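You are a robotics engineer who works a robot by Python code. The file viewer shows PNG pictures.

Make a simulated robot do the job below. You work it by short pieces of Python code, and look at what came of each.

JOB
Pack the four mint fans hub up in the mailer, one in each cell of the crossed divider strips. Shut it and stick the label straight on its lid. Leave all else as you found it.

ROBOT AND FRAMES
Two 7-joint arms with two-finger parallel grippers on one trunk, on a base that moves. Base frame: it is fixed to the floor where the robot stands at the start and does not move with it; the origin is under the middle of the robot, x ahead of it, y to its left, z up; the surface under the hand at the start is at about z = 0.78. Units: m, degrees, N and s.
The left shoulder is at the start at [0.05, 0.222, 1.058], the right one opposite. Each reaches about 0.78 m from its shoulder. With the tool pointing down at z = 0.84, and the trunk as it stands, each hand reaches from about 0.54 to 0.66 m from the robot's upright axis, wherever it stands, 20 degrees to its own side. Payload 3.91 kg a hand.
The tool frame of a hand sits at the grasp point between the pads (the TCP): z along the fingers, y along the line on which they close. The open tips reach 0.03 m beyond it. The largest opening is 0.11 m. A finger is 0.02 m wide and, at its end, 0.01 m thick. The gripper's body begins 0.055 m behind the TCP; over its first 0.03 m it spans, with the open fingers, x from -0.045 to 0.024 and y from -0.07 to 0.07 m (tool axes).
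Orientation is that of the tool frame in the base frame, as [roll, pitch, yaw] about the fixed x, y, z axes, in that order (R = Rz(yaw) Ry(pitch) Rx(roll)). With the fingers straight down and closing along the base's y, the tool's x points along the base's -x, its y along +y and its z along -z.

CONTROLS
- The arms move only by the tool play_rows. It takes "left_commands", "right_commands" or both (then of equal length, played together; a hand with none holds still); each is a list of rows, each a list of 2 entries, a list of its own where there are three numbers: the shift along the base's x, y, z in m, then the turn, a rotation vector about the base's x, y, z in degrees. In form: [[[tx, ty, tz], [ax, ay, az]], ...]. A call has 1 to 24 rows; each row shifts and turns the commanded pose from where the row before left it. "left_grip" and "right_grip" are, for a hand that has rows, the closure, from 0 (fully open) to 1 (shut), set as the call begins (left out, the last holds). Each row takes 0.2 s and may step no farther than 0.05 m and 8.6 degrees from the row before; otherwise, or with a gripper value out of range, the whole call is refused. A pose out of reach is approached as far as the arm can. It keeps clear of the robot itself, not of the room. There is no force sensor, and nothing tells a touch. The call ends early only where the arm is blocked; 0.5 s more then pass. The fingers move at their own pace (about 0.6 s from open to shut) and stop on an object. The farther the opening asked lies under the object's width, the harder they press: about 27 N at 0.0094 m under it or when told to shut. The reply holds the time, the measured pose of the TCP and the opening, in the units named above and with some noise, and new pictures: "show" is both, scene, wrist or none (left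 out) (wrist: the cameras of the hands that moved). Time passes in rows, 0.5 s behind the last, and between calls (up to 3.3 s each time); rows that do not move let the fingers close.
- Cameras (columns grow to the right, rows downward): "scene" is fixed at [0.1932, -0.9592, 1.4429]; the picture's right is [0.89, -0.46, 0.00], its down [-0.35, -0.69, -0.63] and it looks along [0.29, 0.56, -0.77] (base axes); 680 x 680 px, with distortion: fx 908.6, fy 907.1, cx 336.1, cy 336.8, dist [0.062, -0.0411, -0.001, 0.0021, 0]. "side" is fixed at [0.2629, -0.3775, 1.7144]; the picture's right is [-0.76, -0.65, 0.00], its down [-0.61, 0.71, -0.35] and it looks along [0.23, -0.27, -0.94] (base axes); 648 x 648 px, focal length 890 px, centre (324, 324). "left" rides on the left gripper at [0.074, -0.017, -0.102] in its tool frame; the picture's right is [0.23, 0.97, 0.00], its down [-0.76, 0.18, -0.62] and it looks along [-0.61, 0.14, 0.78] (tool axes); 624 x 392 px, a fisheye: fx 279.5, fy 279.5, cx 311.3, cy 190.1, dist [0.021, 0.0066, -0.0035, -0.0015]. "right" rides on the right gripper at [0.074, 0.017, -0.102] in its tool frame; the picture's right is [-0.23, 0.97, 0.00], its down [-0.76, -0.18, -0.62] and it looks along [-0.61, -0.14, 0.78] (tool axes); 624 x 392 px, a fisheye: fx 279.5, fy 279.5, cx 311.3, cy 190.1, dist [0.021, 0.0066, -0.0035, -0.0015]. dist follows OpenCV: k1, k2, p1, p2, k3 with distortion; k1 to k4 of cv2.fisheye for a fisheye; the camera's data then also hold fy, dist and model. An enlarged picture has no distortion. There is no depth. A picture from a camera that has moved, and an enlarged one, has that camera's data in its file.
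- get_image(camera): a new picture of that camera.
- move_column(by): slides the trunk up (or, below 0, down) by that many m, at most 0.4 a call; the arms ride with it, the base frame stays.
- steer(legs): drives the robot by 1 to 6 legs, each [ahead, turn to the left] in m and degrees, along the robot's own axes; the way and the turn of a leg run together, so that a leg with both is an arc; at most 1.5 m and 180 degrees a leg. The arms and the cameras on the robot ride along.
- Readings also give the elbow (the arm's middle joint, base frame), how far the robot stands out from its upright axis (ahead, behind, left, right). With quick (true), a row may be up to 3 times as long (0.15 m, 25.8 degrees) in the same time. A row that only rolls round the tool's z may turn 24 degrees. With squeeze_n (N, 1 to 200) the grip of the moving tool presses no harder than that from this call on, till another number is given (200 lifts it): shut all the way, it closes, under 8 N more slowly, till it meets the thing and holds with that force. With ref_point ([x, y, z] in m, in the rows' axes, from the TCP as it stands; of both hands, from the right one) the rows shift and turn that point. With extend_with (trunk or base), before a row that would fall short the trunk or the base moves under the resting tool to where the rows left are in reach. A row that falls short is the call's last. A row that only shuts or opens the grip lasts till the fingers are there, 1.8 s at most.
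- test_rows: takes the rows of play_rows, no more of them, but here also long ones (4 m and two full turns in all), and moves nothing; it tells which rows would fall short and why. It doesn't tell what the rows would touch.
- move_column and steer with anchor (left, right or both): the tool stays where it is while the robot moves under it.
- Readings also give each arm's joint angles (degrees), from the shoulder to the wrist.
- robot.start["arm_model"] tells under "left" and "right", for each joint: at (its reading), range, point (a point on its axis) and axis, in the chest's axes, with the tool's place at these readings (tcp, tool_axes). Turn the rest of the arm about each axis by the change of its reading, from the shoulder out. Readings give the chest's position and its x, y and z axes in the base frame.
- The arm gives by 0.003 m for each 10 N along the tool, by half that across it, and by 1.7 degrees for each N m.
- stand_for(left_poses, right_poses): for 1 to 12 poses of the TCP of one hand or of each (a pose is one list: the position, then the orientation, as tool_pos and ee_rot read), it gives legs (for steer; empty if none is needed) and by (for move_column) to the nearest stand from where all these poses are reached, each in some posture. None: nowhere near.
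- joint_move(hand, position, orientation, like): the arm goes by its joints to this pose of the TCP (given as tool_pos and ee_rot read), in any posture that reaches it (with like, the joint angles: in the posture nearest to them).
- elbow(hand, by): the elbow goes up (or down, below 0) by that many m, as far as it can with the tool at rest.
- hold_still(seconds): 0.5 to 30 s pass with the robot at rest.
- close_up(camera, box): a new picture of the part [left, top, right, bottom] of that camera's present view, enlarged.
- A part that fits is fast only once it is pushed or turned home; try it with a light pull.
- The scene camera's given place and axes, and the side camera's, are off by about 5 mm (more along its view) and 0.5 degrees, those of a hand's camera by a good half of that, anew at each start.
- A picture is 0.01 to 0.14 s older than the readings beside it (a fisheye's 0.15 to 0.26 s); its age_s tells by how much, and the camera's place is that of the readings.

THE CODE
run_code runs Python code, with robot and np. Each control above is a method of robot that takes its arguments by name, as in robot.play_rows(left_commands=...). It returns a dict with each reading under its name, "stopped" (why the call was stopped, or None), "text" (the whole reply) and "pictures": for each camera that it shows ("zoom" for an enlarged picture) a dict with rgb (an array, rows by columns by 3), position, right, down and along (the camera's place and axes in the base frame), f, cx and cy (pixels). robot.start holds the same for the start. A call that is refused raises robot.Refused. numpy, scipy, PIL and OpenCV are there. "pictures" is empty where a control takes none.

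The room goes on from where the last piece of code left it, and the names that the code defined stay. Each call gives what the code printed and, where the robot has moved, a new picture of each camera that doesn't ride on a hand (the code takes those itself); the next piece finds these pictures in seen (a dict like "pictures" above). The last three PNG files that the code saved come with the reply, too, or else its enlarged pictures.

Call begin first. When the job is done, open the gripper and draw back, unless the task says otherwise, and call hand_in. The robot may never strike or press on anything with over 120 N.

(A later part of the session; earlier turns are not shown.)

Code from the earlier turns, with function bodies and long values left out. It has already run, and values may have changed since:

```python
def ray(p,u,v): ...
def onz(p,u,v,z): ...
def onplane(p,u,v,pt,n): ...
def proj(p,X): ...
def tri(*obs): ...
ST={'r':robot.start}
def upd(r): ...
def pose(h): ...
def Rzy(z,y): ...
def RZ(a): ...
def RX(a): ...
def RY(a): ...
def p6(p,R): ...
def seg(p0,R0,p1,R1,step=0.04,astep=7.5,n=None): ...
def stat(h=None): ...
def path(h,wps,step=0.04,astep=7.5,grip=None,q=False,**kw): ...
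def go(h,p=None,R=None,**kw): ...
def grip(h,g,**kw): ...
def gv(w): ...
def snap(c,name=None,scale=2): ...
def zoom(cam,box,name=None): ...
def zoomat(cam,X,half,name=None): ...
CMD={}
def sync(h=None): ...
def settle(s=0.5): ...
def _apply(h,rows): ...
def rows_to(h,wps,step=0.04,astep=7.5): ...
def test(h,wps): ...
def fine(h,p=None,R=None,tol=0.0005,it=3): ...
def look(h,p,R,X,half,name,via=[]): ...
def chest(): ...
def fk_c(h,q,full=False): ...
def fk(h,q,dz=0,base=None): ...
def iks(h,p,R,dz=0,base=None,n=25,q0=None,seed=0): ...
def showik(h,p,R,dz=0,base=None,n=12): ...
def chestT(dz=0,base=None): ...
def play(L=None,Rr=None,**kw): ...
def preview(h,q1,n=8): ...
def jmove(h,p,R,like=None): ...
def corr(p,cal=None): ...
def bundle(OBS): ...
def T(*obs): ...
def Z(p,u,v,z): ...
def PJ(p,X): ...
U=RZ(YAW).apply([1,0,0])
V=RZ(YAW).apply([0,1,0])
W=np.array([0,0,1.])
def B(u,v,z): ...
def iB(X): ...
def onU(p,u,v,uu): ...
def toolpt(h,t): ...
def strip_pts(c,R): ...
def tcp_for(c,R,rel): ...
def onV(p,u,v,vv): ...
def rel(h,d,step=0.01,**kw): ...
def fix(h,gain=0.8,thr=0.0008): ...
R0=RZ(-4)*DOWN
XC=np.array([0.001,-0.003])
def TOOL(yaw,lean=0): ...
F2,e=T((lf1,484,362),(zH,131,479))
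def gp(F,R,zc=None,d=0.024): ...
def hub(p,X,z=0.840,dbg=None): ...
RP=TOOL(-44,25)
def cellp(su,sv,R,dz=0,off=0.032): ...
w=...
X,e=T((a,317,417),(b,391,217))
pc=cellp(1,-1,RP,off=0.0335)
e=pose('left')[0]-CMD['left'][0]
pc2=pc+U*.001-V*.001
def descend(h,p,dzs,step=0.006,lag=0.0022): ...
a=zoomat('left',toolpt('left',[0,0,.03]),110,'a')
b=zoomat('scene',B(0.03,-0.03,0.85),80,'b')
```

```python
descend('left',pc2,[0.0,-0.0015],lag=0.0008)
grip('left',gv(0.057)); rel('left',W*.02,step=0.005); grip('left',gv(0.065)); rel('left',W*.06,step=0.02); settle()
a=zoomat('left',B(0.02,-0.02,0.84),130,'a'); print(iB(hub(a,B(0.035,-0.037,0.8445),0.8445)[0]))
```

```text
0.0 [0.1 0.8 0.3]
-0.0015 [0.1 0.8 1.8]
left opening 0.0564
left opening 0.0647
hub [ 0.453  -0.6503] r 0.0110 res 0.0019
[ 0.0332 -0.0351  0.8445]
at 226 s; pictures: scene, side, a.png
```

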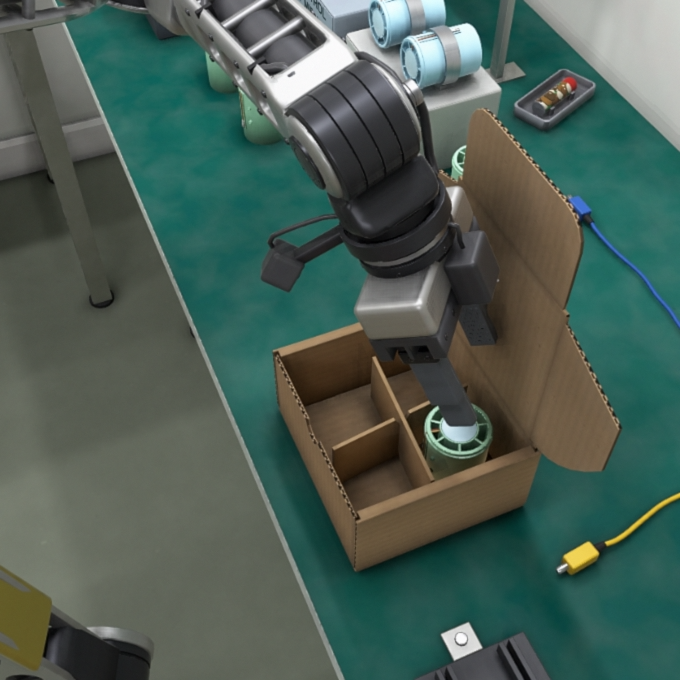

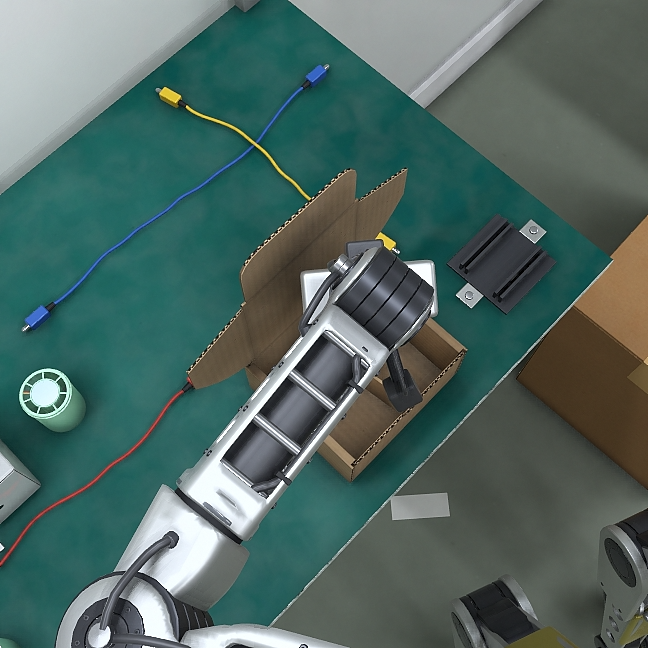

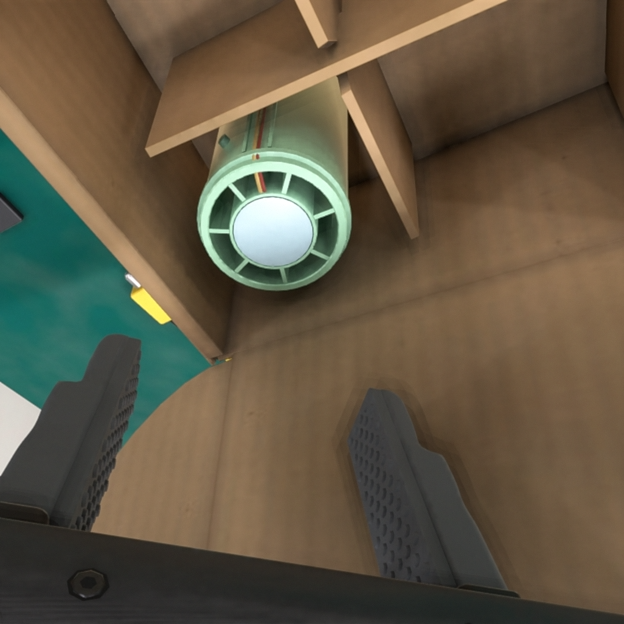

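```python
R2=TOOL(-10,25);g2=gp([0.646,-0.384,0],R2,0.8375)
w=[(B(-0.01,-0.03,0.96),None),([0.40,-0.50,0.96],None),([0.48,-0.39,0.95],R2),(g2+W*.075,None)]
test('left',w+[(g2,None)]); path('left',w,grip=gv(0.08)); settle(); stat('left')
a=zoomat('left',F2,70,'a'); h2,uv=hub(a,F2,0.8415)
b=zoomat('side',B(0,0,0.84),115,'b')
```

```text
every row is in reach
left at [ 0.6346 -0.3817  0.9316] err [-1.4113  0.5387 -2.6514] mm, 0.6 deg, open 0.0797
left [0.6351, -0.3813, 0.932] [179.9, 24.7, 169.9] open 0.0797 q [57.9, 73.6, -65.2, 83.8, 70.6, -60.7, 28.0] el [0.309, -0.2242, 1.1401]
hub [ 0.6453 -0.3831] r 0.0139 res 0.0001
at 230 s; pictures: scene, side, a.png, b.png
```

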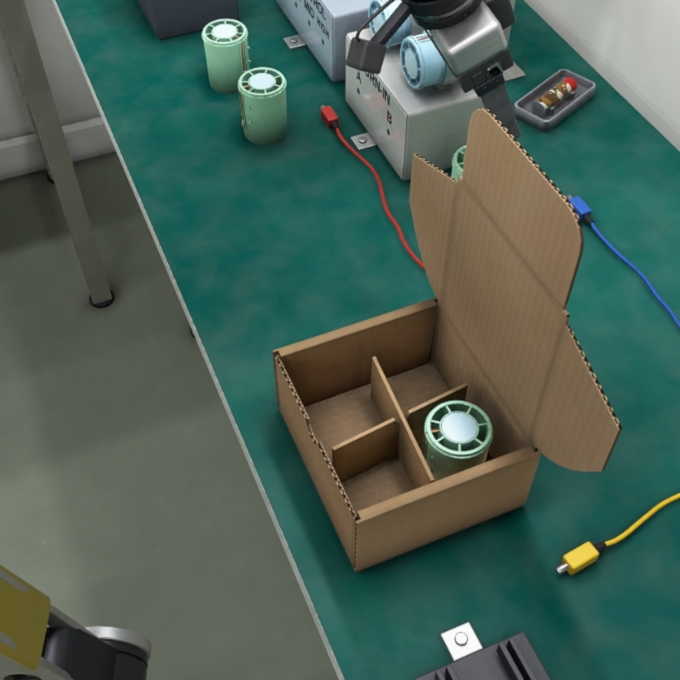

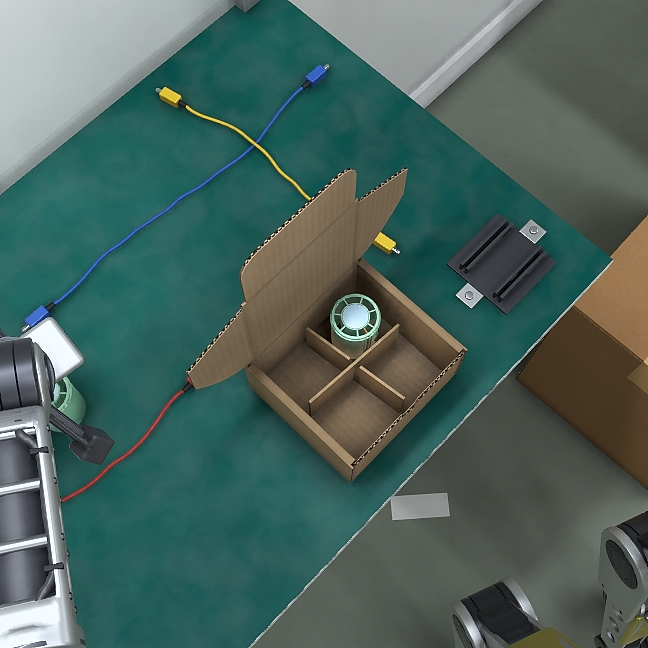

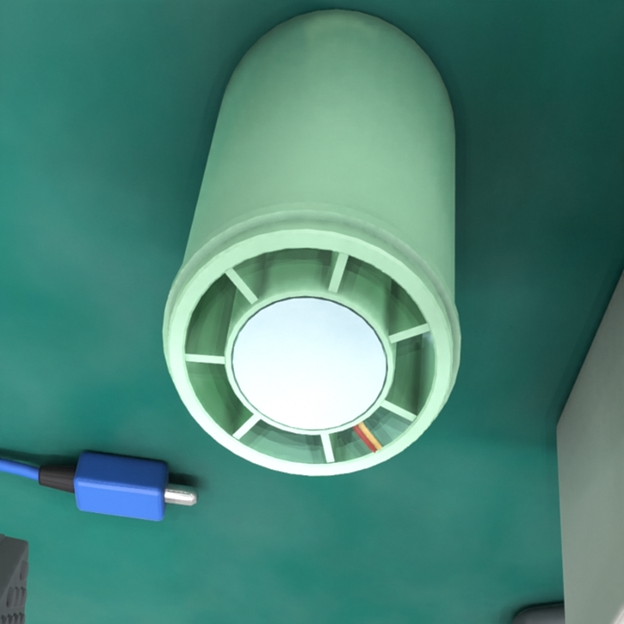

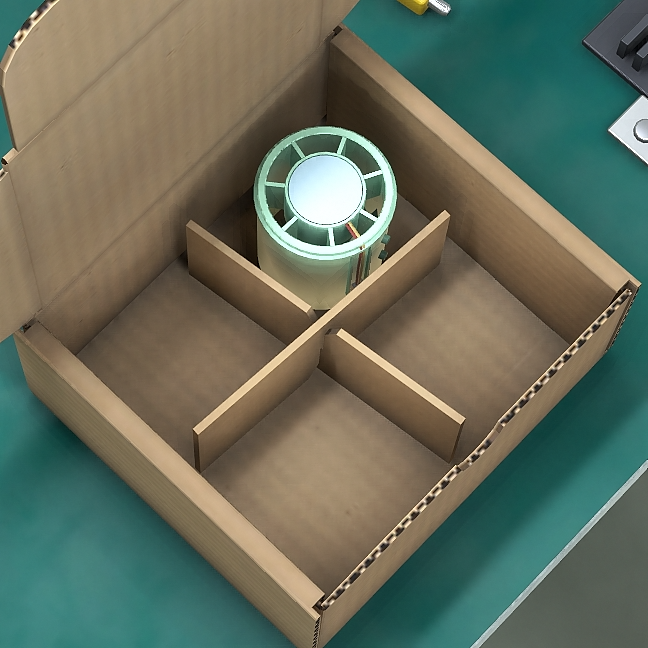

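```python
def crossfit(p,pts):
    P=np.array([iB(Z(p,u,v,0.8368))[:2] for u,v in pts]);print(P)  # rear,right,front,left
    c=P.mean(0);a1=np.degrees(np.arctan2(*(P[0]-P[2])[::-1]));a2=np.degrees(np.arctan2(*(P[3]-P[1])[::-1]))-90
    print('centre',c,'angles',a1,a2);return c,(a1+a2)/2
XC,XA=crossfit(b,[(190,222),(447,212),(463,421),(195,431)])
print('fan1',iB(Z(b,326,189,0.8445)))
def pickfan(Fxy,R):
    g=gp([Fxy[0],Fxy[1],0],R,0.8375)
    go('left',g+W*.02,step=0.015,q=True); settle(); e=pose('left')[0]-CMD['left'][0]; print(e)
    go('left',g,step=0.007,q=True); settle(); e=pose('left')[0]-g; print(e)
    if abs(e[2])>0.0012: rel('left',-W*e[2]*0.8); settle(); print(pose('left')[0]-g)
    grip('left',1.0,squeeze_n=22); settle(); d=pose('left')[0]-g; print('held at',d)
    rel('left',W*.02,step=0.006); settle(); print(ST['r']['left_opening']); return d
d2=pickfan(h2,R2)
a=zoomat('left',toolpt('left',[0,0,.04]),100,'a')
```

```text
[[ 0.0645  0.0064]
 [-0.0019 -0.0637]
 [-0.061  -0.008 ]
 [ 0.0063  0.0627]]
centre [ 0.002  -0.0006] angles 6.538331573174503 -3.7105088788122913
fan1 [ 0.0352 -0.0364  0.8445]
[-0.0006 -0.0006  0.0006]
[-0.0002 -0.0017  0.0001]
left opening 0.0517
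held at [-0.0005 -0.0012  0.0001]
0.0517
at 236 s; pictures: scene, side, a.png
```

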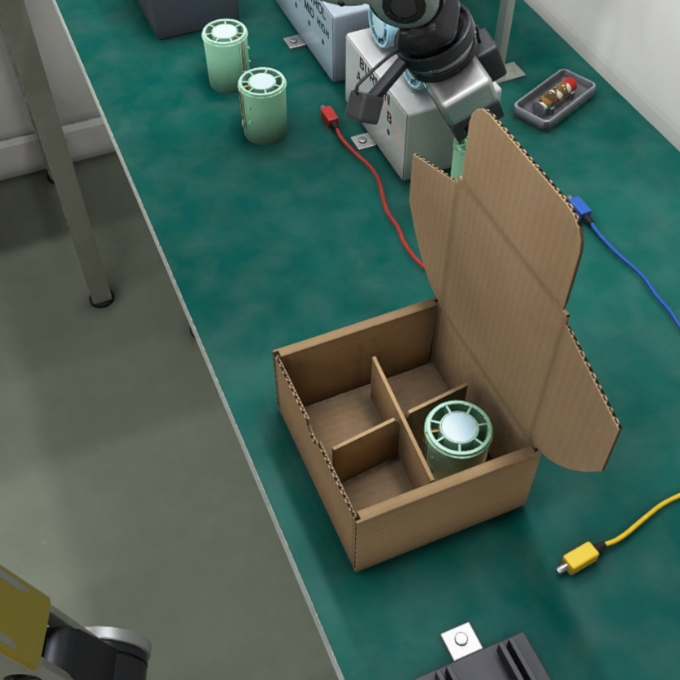

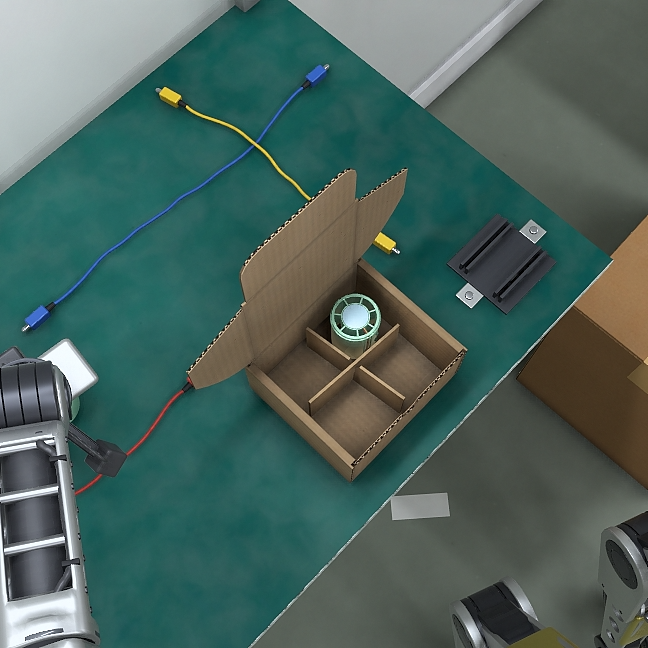

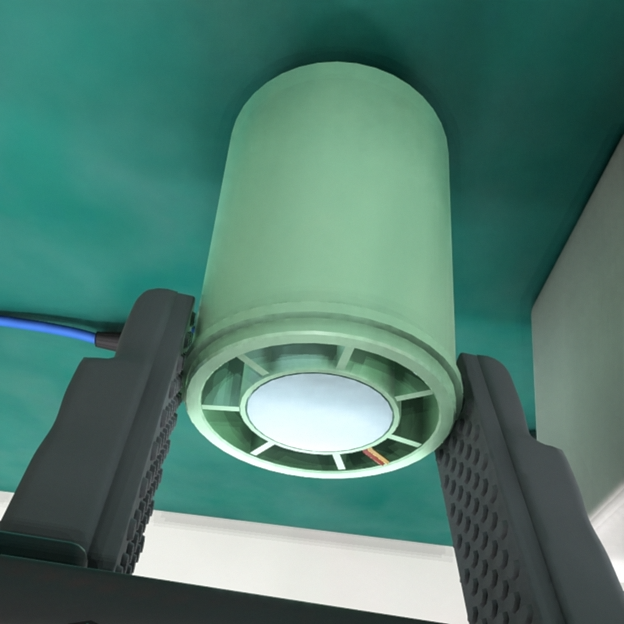

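```python
RP=TOOL(33,25)
def at(u,v,R): return gp(B(u,v,0),R,0.8405)
pc=at(0.0355,0.035,RP)
w=[([0.63,-0.385,0.96],None),([0.47,-0.39,0.96],None),([0.39,-0.50,0.96],TOOL(0,25)),(B(-0.02,0.02,0.96),RP),(pc*[1,1,0]+W*0.955,None)]
test('left',w+[(pc,None)]); path('left',w,step=0.03); settle(); stat('left')
go('left',pc+W*.066,step=0.012); settle(); e=pose('left')[0]-CMD['left'][0]; print(e)
a=zoomat('left',toolpt('left',[0,0,.05]),130,'a'); b=zoomat('scene',B(0.03,0.03,0.87),110,'b')
```

```text
every row is in reach
left at [ 0.4515 -0.5852  0.955 ] err [-0.184   0.7632  0.    ] mm, 0.3 deg, open 0.0517
left [0.4515, -0.5853, 0.955] [-179.7, 24.9, -146.9] open 0.0517 q [75.0, 47.9, -83.8, 116.7, 58.3, -104.5, 124.4] el [0.383, -0.3392, 1.1286]
left at [ 0.4497 -0.5854  0.9296] err [-1.984   0.5632  1.3486] mm, 0.3 deg, open 0.0517
[-0.0021  0.0007  0.0016]
at 243 s; pictures: scene, side, a.png, b.png
```

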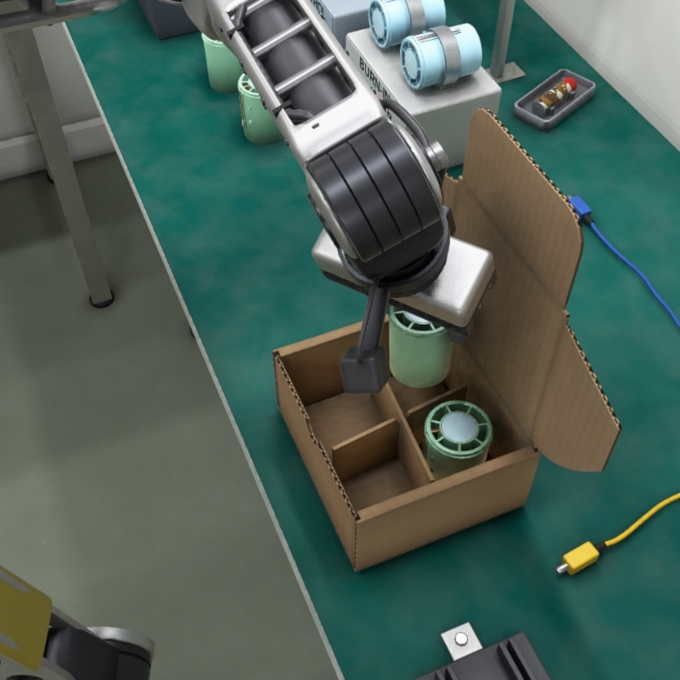

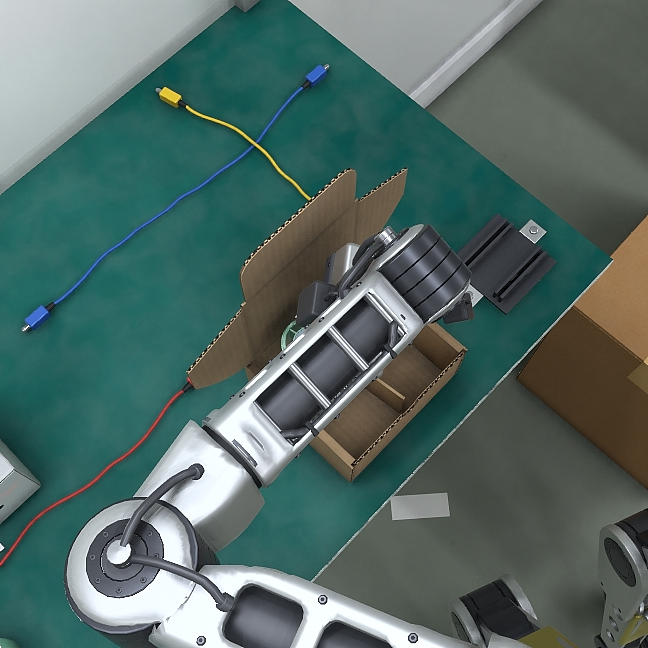

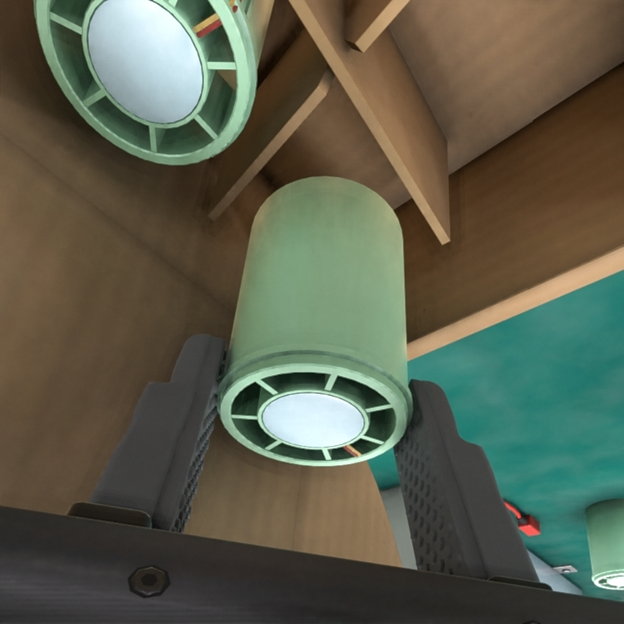

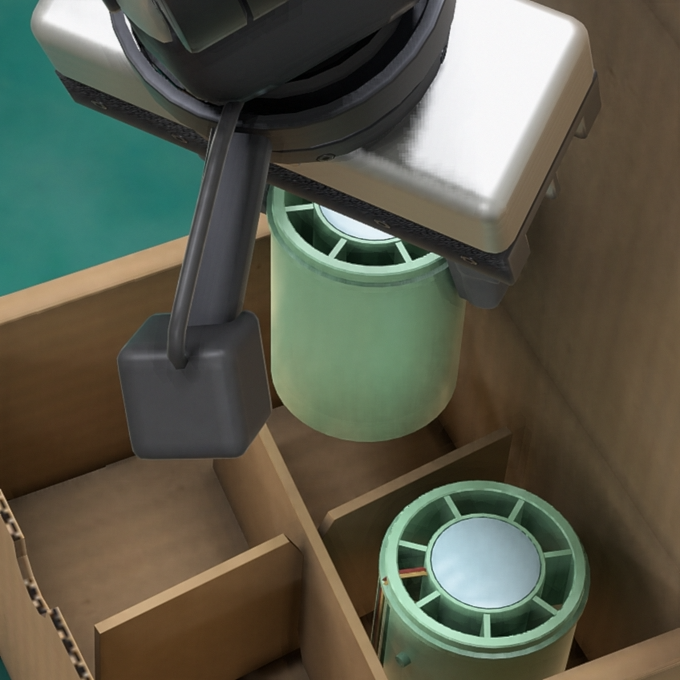

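```python
def feel(h,d,n,inc=0.0015,lag=0.0018):
    d=np.array(d,float); settle(); e0=(CMD[h][0]-pose(h)[0])@d
    for i in range(n):
        rel(h,d*inc); settle(); e=(CMD[h][0]-pose(h)[0])@d
        print(i,np.round(iB(pose(h)[0]),4),'lag %.1f'%((e-e0)*1000))
        if e-e0>lag: return True
    return False
descend('left',pc+U*.001,[0.045,0.02,0.009],lag=0.004)
print('floor tcp z',pc[2])
feel('left',-W,7)
a=zoomat('left',toolpt('left',[0,0,.03]),110,'a')
```

```text
0.045 [-1.3  0.9 -0.1]
0.02 [-1.5  0.6  0.9]
0.009 [-0.8  1.3  0. ]
floor tcp z 0.8622513868888796
0 [0.0276 0.0301 0.8701] lag 0.2
1 [0.0269 0.03   0.8696] lag 1.2
2 [0.0277 0.0299 0.8692] lag 2.3
at 251 s; pictures: scene, side, a.png
```

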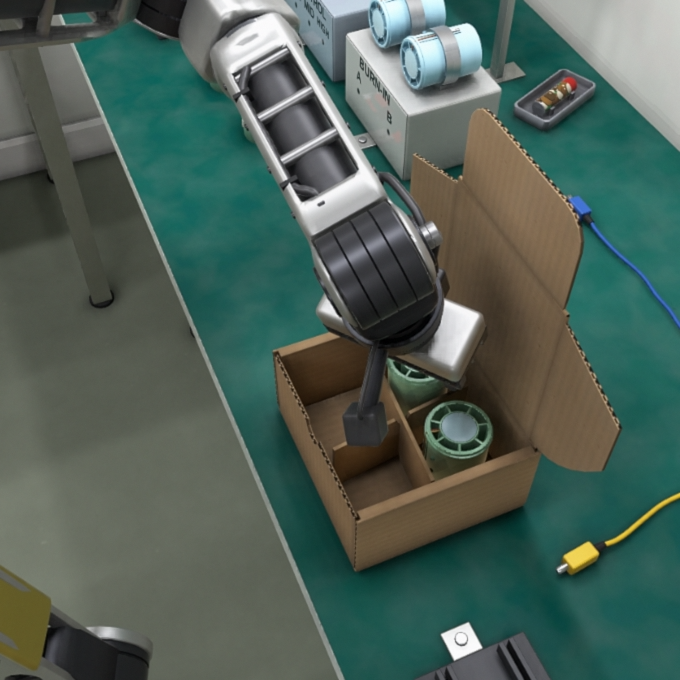

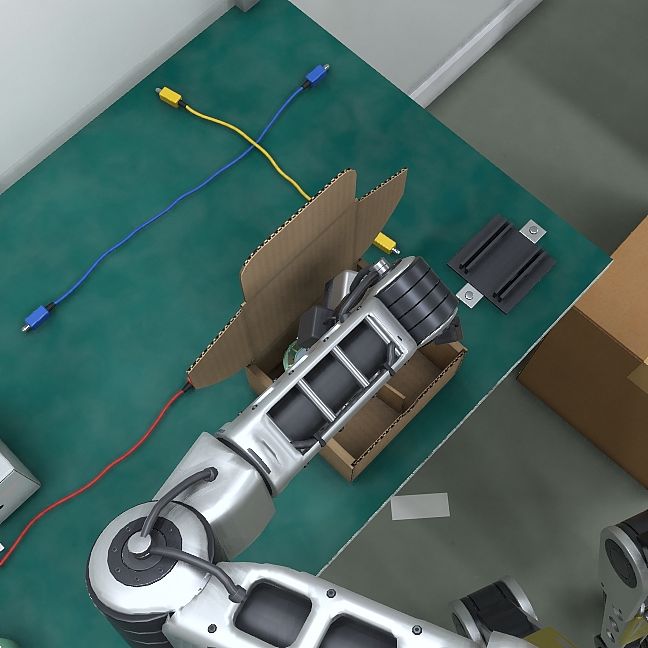

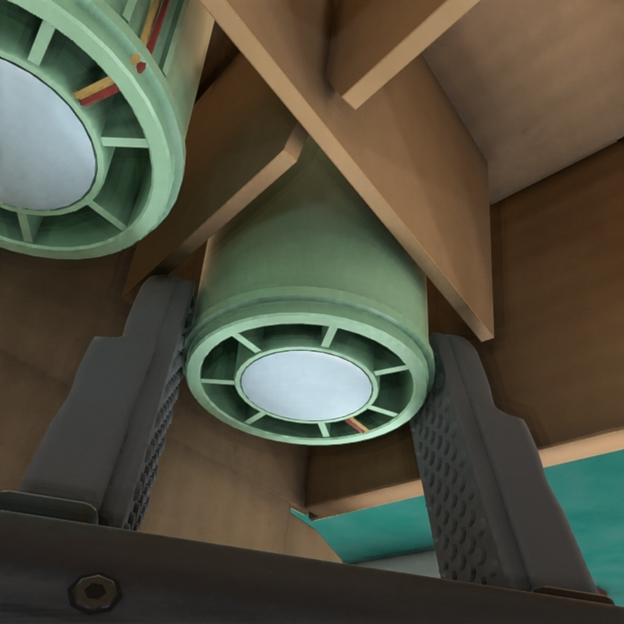

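```python
rel('left',W*.002); settle()
grip('left',gv(0.0555)); settle(); rel('left',W*.02,step=0.005); grip('left',gv(0.062)); rel('left',W*.06,step=0.02); settle()
a=zoomat('left',B(0.02,0.0,0.84),130,'a')
w=[(B(-0.03,0.02,0.97),None),([0.38,-0.50,0.98],TOOL(0,25)),([0.38,-0.44,0.98],TOOL(-5,20))]
test('left',w); path('left',w); settle(); stat('left')
b=zoomat('side',B(0,0,0.84),115,'b')
```

```text
left opening 0.0557
left opening 0.0618
left hand would fall short: row 2, 3 (row 2: joint 4 at its end (1 is at the shoulder); short by 0.017 m and 6.0 degrees; the last pose is in reach with the trunk moved by 0.05 m; with extend_with the robot looks for a place from which the rows are in reach)
NOTE: ['left hand out of reach, approached as far as the arm can: row 7 (row 7: joint 4 at its end (1 is at the shoulder); short by 0.018 m and 6.0 degrees)']
STOPPED: None
left [0.3827, -0.5197, 0.978] [-179.9, 24.8, -173.5] open 0.0618 q [86.8, 70.0, -96.4, 144.0, 57.9, -92.6, 106.9] el [0.3339, -0.239, 1.1768]
right [0.2494, -0.9994, 0.9976] [-179.9, 0.2, 154.5] open 0.0251 q [75.7, 52.1, -71.4, 109.1, 83.8, -99.6, 54.7] el [-0.0073, -1.1238, 1.1441]
Traceback (most recent call last):
  File "code54", line 6, in <module>
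    test('left',w); path('left',w); settle(); stat('left')
                    ~~~~^^^^^^^^^^
  File "code6", line 47, in path
    r=play(rows if h=='left' else None,rows if h=='right' else None,**kw)
  File "code17", line 18, in play
    raise RuntimeError('rows stopped or fell short')
RuntimeError: rows stopped or fell short
at 259 s; pictures: scene, side, a.png
```

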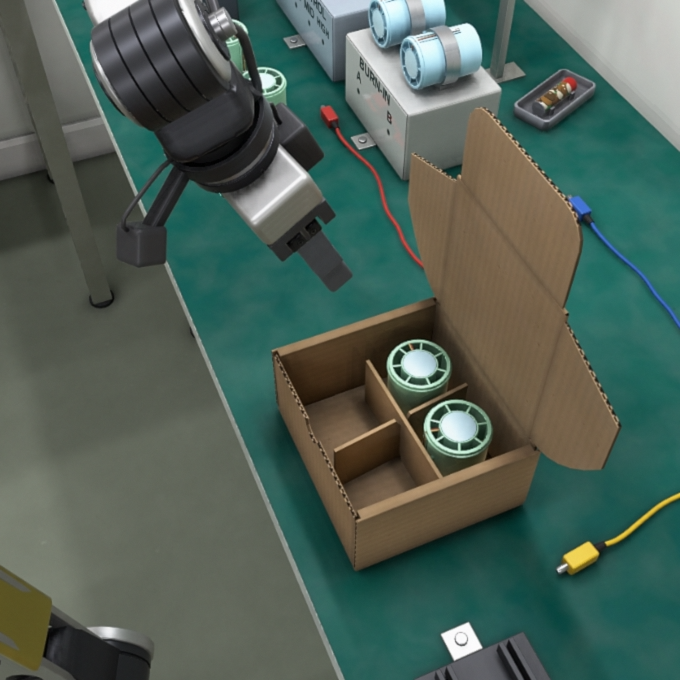

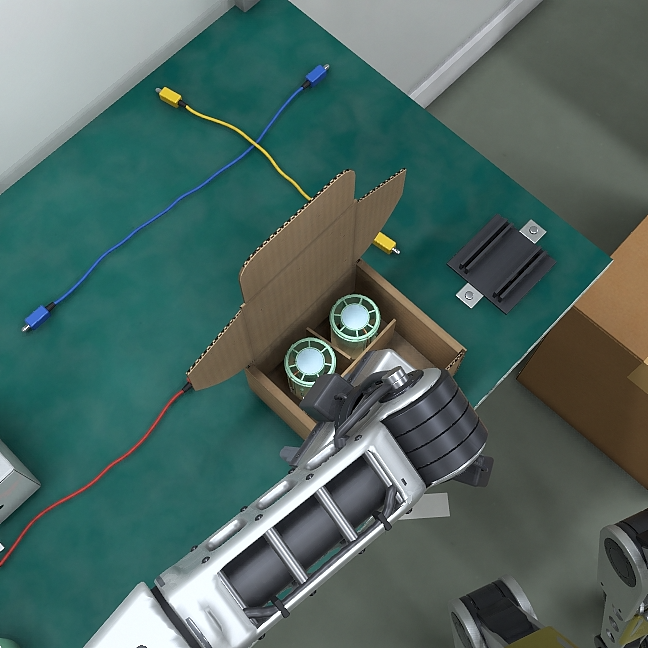

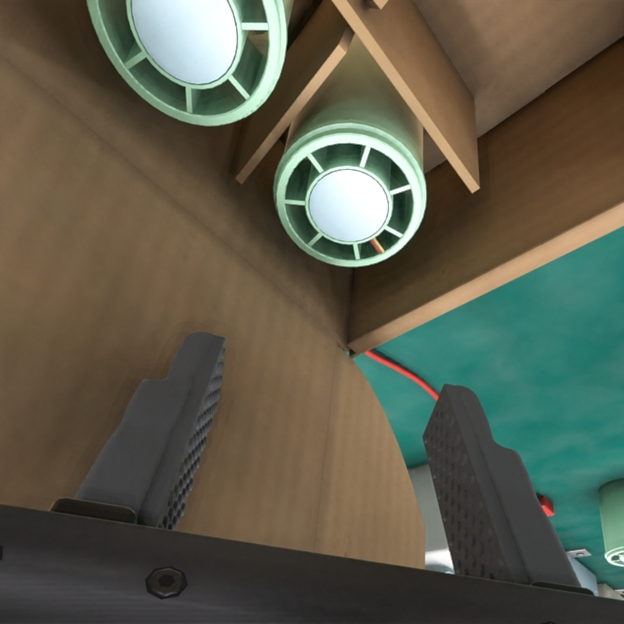

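```python
def tgo(h,w,**kw):
    p,R=CMD[h];rows=[]
    for x in w:
        p1=np.array(x[0],float) if x[0] is not None else p
        R1=x[1] if (len(x)>1 and x[1] is not None) else R
        rows+=seg(p,R,p1,R1,n=1);p,R=p1,R1
    t=robot.test_rows(**{h+'_commands':rows})['text']
    if 'every row is in reach' not in t: raise RuntimeError(t)
    return path(h,w,**kw)
tgo('left',[([0.40,-0.52,0.99],TOOL(-15,10))])
tgo('right',[([0.21,-0.98,1.0],None)])
r=upd(robot.steer(legs=[[0,24]]));print(r['stopped']);settle();sync();stat();print(ST['r']['robot x, y, heading'])
R3=TOOL(30,20)
tgo('left',[(gp([0.506,-0.16,0],R3,0.8375)+W*.09,R3)],grip=gv(0.08)); settle(); stat('left')
a=zoomat('left',[0.506,-0.11,0.84],125,'a'); h3,_=hub(a,[0.506,-0.159,0.8415],0.8415); h4,_=hub(a,[0.508,-0.05,0.8415],0.8415)
b=zoomat('side',B(0,0,0.84),115,'b')
```

```text
left at [ 0.3997 -0.5171  0.9909] err [-0.3  2.9  0.9] mm, 0.3 deg, open 0.0618
right at [ 0.2113 -0.9788  0.9985] err [ 1.3  1.2 -1.5] mm, 0.6 deg, open 0.0251
None
left [0.324, -0.3509, 0.9905] [-179.8, 10.3, -171.2] open 0.0618 q [89.9, 74.8, -91.6, 133.0, 79.4, -85.0, 69.4] el [0.1269, -0.1167, 1.1836]
right [0.3367, -0.8487, 0.9985] [-179.9, 0.3, 178.2] open 0.0251 q [73.9, 56.8, -70.4, 119.9, 85.2, -99.6, 60.9] el [0.1724, -1.086, 1.1437]
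[-0.0346, -0.6108, -1.8]
left at [ 0.4978 -0.1652  0.9492] err [-1.0912 -1.0958 -0.8526] mm, 0.1 deg, open 0.0795
left [0.4975, -0.1654, 0.9489] [-179.9, 20.0, -150.0] open 0.0795 q [83.5, 67.5, -92.3, 82.7, 72.9, -68.2, 51.3] el [0.1635, -0.1303, 1.1679]
hub [ 0.5044 -0.1637] r 0.0137 res 0.0001
hub [ 0.5059 -0.0527] r 0.0141 res 0.0003
at 266 s; pictures: scene, side, a.png, b.png
```

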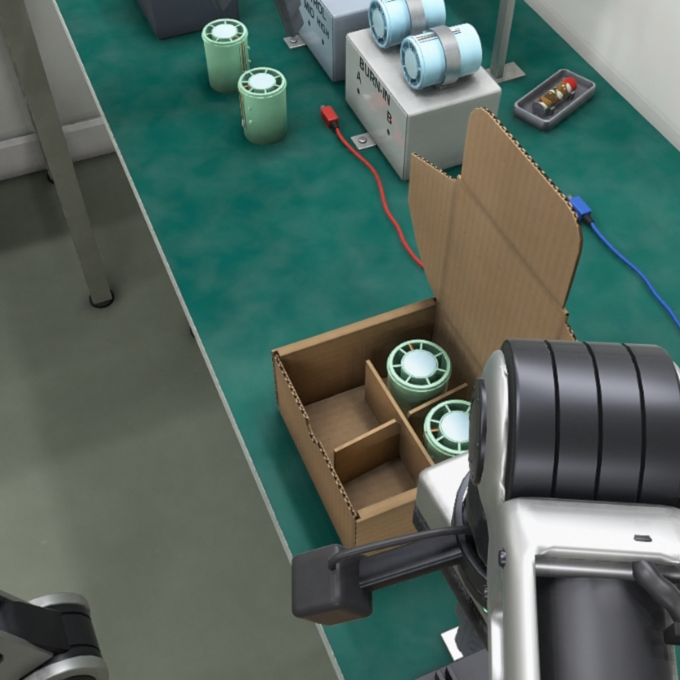

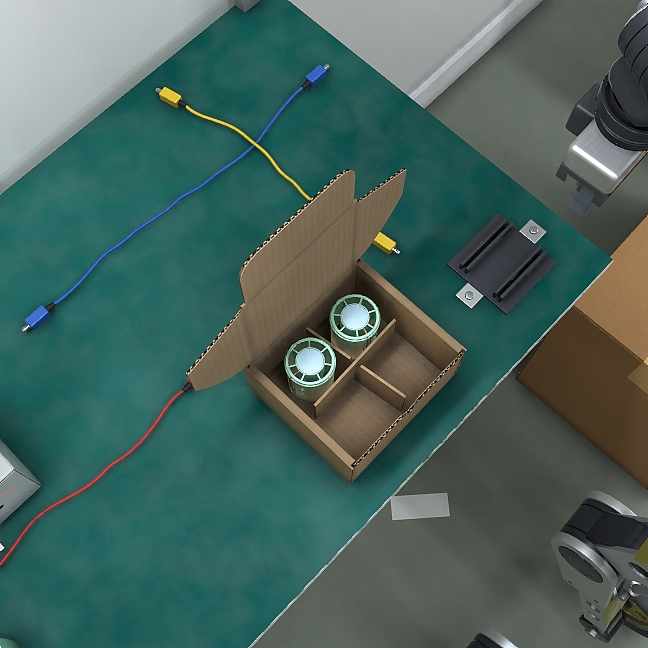

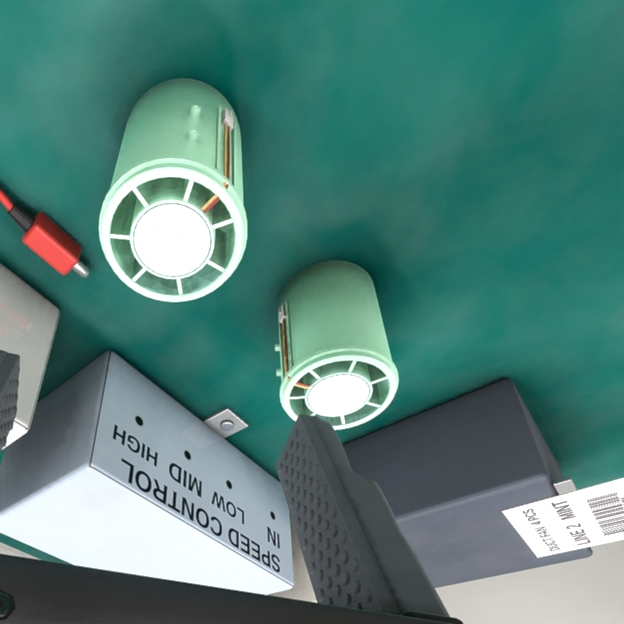

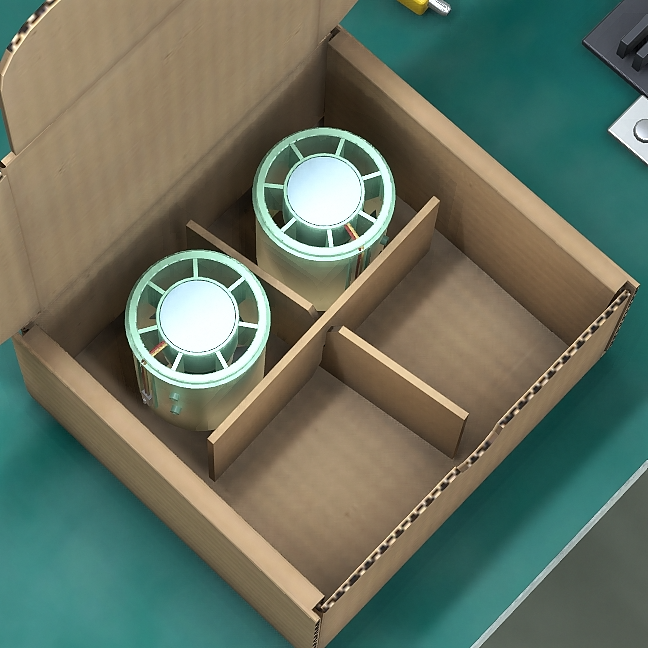

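```python
XC,XA=crossfit(b,[(190,222),(436,199),(467,416),(211,440)])
print('fans',iB(Z(b,324,190,0.8445)),iB(Z(b,198,315,0.8445)))
print('box',[iB(Z(b,u,v,z)) for u,v,z in[(638,284,.86),(319,614,.8587),(339,27,.8563),(13,333,.8561)]])
pA=B(-0.036,-0.0005,0.853)
tgo('right',[(B(-0.07,-0.08,0.97),R0),(pA+W*.05,None)],grip=gv(0.03)); settle()
go('right',pA,step=0.012); print(fix('right'))
grip('right',gv(0.012)); grip('right',gv(0.0035)); settle(); grip('right',gv(0.015)); rel('right',W*.07,step=0.02)
tgo('right',[(B(-0.08,-0.10,0.97),None),([0.30,-0.92,0.98],None)])
b=zoomat('side',B(0,0,0.84),115,'b')
```

```text
[[ 0.0645  0.0064]
 [ 0.0046 -0.0646]
 [-0.0608 -0.0104]
 [-0.0002  0.0611]]
centre [ 0.002  -0.0019] angles 7.633762595098688 2.203839577552003
fans [ 0.0354 -0.0356  0.8445] [0.0348 0.0321 0.8445]
box [array([-0.0747, -0.0838,  0.86  ]), array([-0.0748,  0.0833,  0.8587]), array([ 0.0739, -0.0838,  0.8563]), array([0.0751, 0.086 , 0.8561])]
right at [ 0.3853 -0.6115  0.8997] err [-1.0883 -0.635  -3.3   ] mm, 0.4 deg, open 0.0298
right at [ 0.3854 -0.6104  0.8516] err [-0.9883  0.465  -1.4   ] mm, 0.4 deg, open 0.0298
[ 1.8 -1.5  0.5]
right opening 0.0118
right opening 0.0037
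right opening 0.0145
right at [ 0.3019 -0.923   0.9842] err [ 1.9 -3.   4.2] mm, 0.6 deg, open 0.0145
at 277 s; pictures: scene, side, b.png
```

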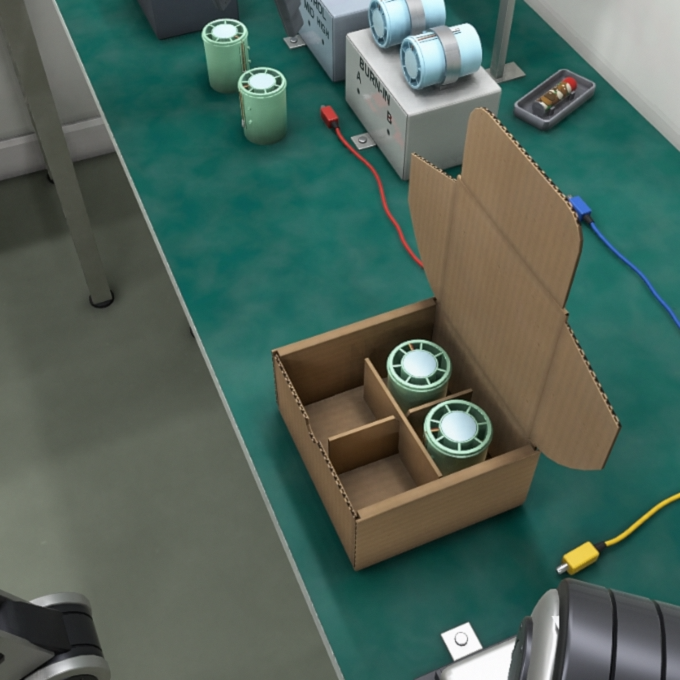

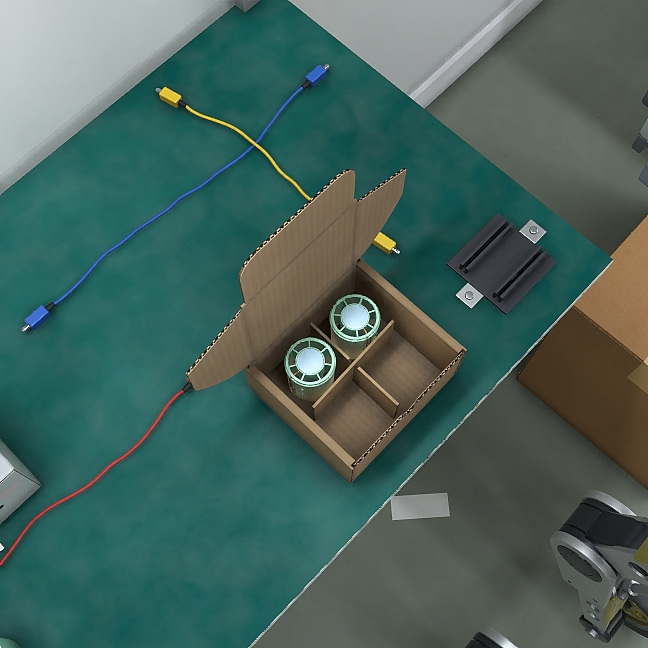

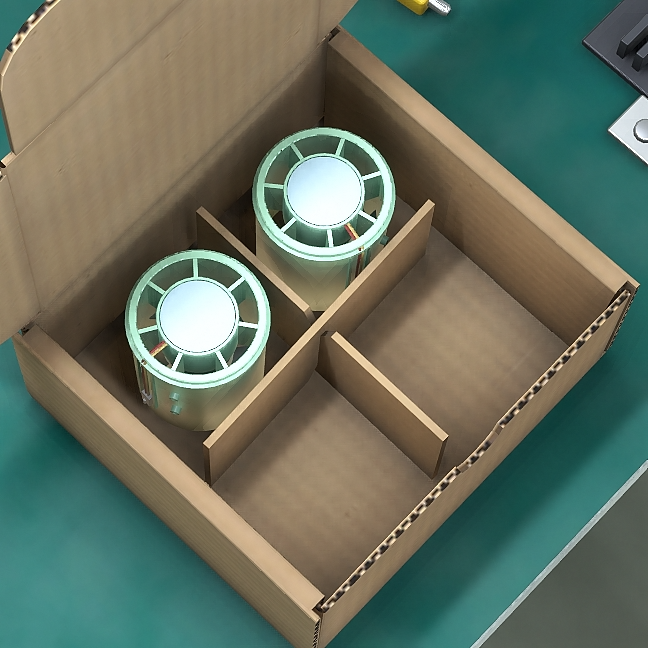

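```python
XC,XA=crossfit(b,[(200,208),(431,202),(445,437),(207,444)])
d3=pickfan(h3,R3)
RP=TOOL(41,20); pc=at(XC[0]-0.033,XC[1]-0.0335,RP)
tgo('left',[(CMD['left'][0]*[1,1,0]+W*.96,None),([0.42,-0.33,0.96],None),([0.39,-0.52,0.96],None),(pc*[1,1,0]+W*.955,RP)],step=0.03)
go('left',pc+W*.066,step=0.012); settle(); print(pose('left')[0]-CMD['left'][0]); stat('left')
a=zoomat('left',toolpt('left',[0,0,.05]),130,'a')
```

```text
[[ 0.0657 -0.0002]
 [ 0.0051 -0.0624]
 [-0.0604  0.001 ]
 [-0.0002  0.0631]]
centre [0.0026 0.0004] angles -0.5506276131166284 2.4512159247626215
[-0.0005 -0.0017 -0.0009]
[-0.0019 -0.0001  0.    ]
left opening 0.0514
held at [-0.0019  0.      0.0001]
0.0514
left at [ 0.3831 -0.6486  0.955 ] err [-0.3734  0.5882  0.    ] mm, 0.1 deg, open 0.0514
left at [ 0.3823 -0.6478  0.9288] err [-1.1734  1.3882 -0.2526] mm, 0.1 deg, open 0.0514
[-0.0012  0.0013 -0.0001]
left [0.3823, -0.6479, 0.929] [-180.0, 19.9, -138.9] open 0.0514 q [79.6, 4.0, -94.1, 91.8, 64.3, -98.7, 130.8] el [0.3176, -0.4027, 1.132]
at 290 s; pictures: scene, side, a.png
```

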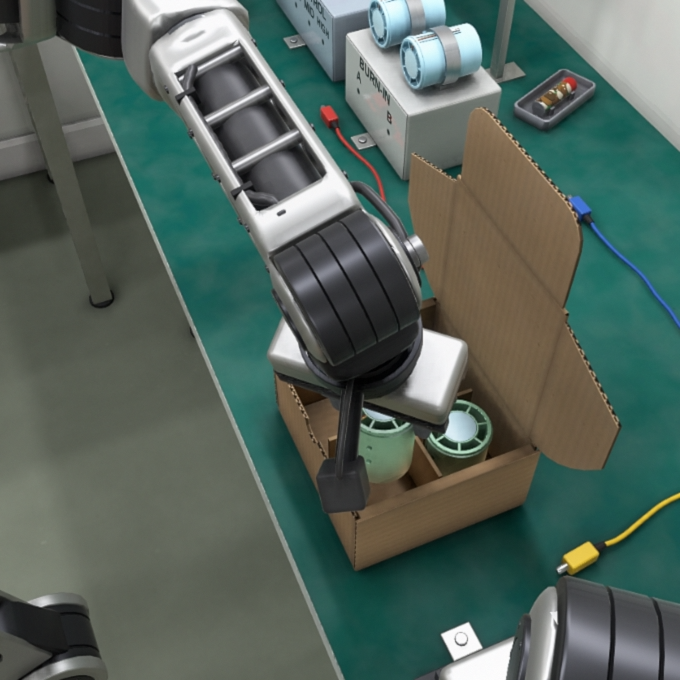

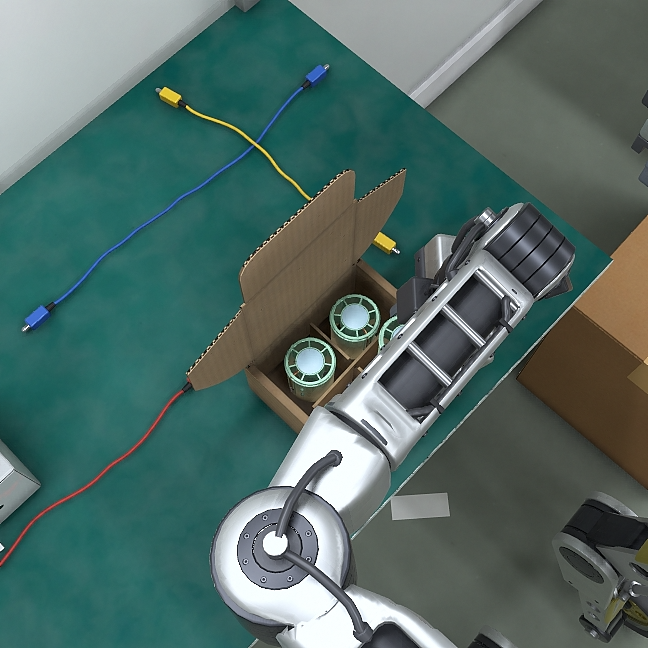

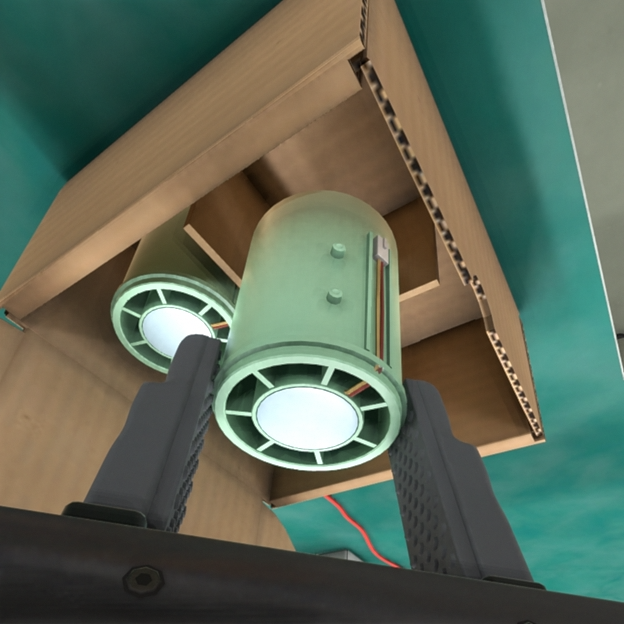

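```python
pc=at(XC[0]-0.031,XC[1]-0.0325,RP)
descend('left',pc,[0.045,0.02,0.011],lag=0.004)
print('floor tcp z',pc[2])
feel('left',-W,9)
a=zoomat('left',toolpt('left',[0,0,.03]),110,'a'); b=zoomat('scene',B(-0.03,-0.03,0.85),90,'b')
```

```text
0.045 [-0.9  2.5  0.5]
0.02 [0.5 1.5 0.2]
0.011 [-1.7  1.2 -0.1]
floor tcp z 0.8630526228988619
0 [-0.036  -0.0368  0.8728] lag 0.3
left at [ 0.383  -0.648   0.8727] err [-2.5383  0.3301  1.6474] mm, 0.2 deg, open 0.0514
1 [-0.0369 -0.0379  0.8727] lag 1.7
2 [-0.0349 -0.038   0.8711] lag 1.6
3 [-0.0358 -0.0377  0.8703] lag 2.3
at 300 s; pictures: scene, side, a.png, b.png
```

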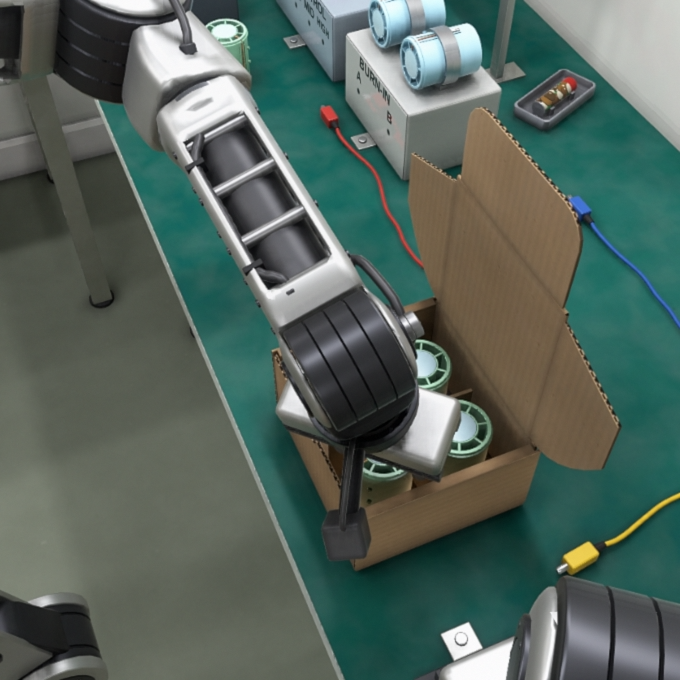

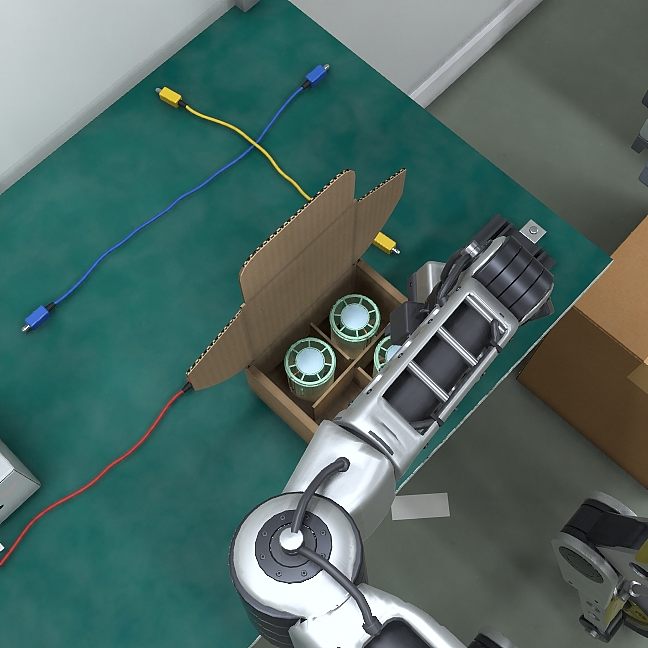

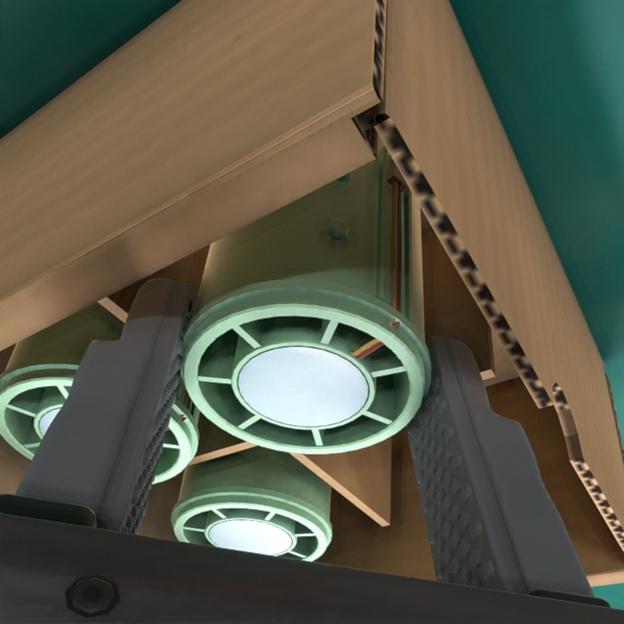

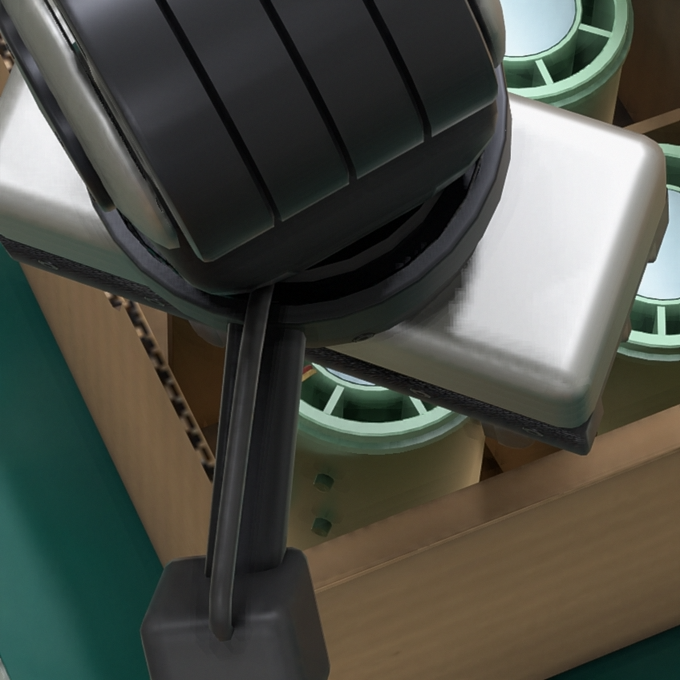

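```python
feel('left',-W,6,lag=0.0025)
a=zoomat('left',toolpt('left',[0,0,.03]),110,'a')
```

```text
0 [-0.0345 -0.037   0.8676] lag -1.2
1 [-0.0343 -0.0372  0.8639] lag -3.4
2 [-0.0368 -0.0378  0.8646] lag -1.2
left at [ 0.3835 -0.6481  0.8644] err [-2.0383  0.2301  2.3474] mm, 0.2 deg, open 0.0514
3 [-0.0364 -0.0379  0.8643] lag -0.0
left at [ 0.3847 -0.6482  0.8645] err [-0.8383  0.1301  3.9474] mm, 0.3 deg, open 0.0514
4 [-0.0352 -0.0379  0.8644] lag 1.6
left at [ 0.3847 -0.6482  0.8641] err [-0.8383  0.1301  5.0474] mm, 0.4 deg, open 0.0514
5 [-0.0351 -0.0379  0.8642] lag 2.9
at 306 s; pictures: scene, side, a.png
```

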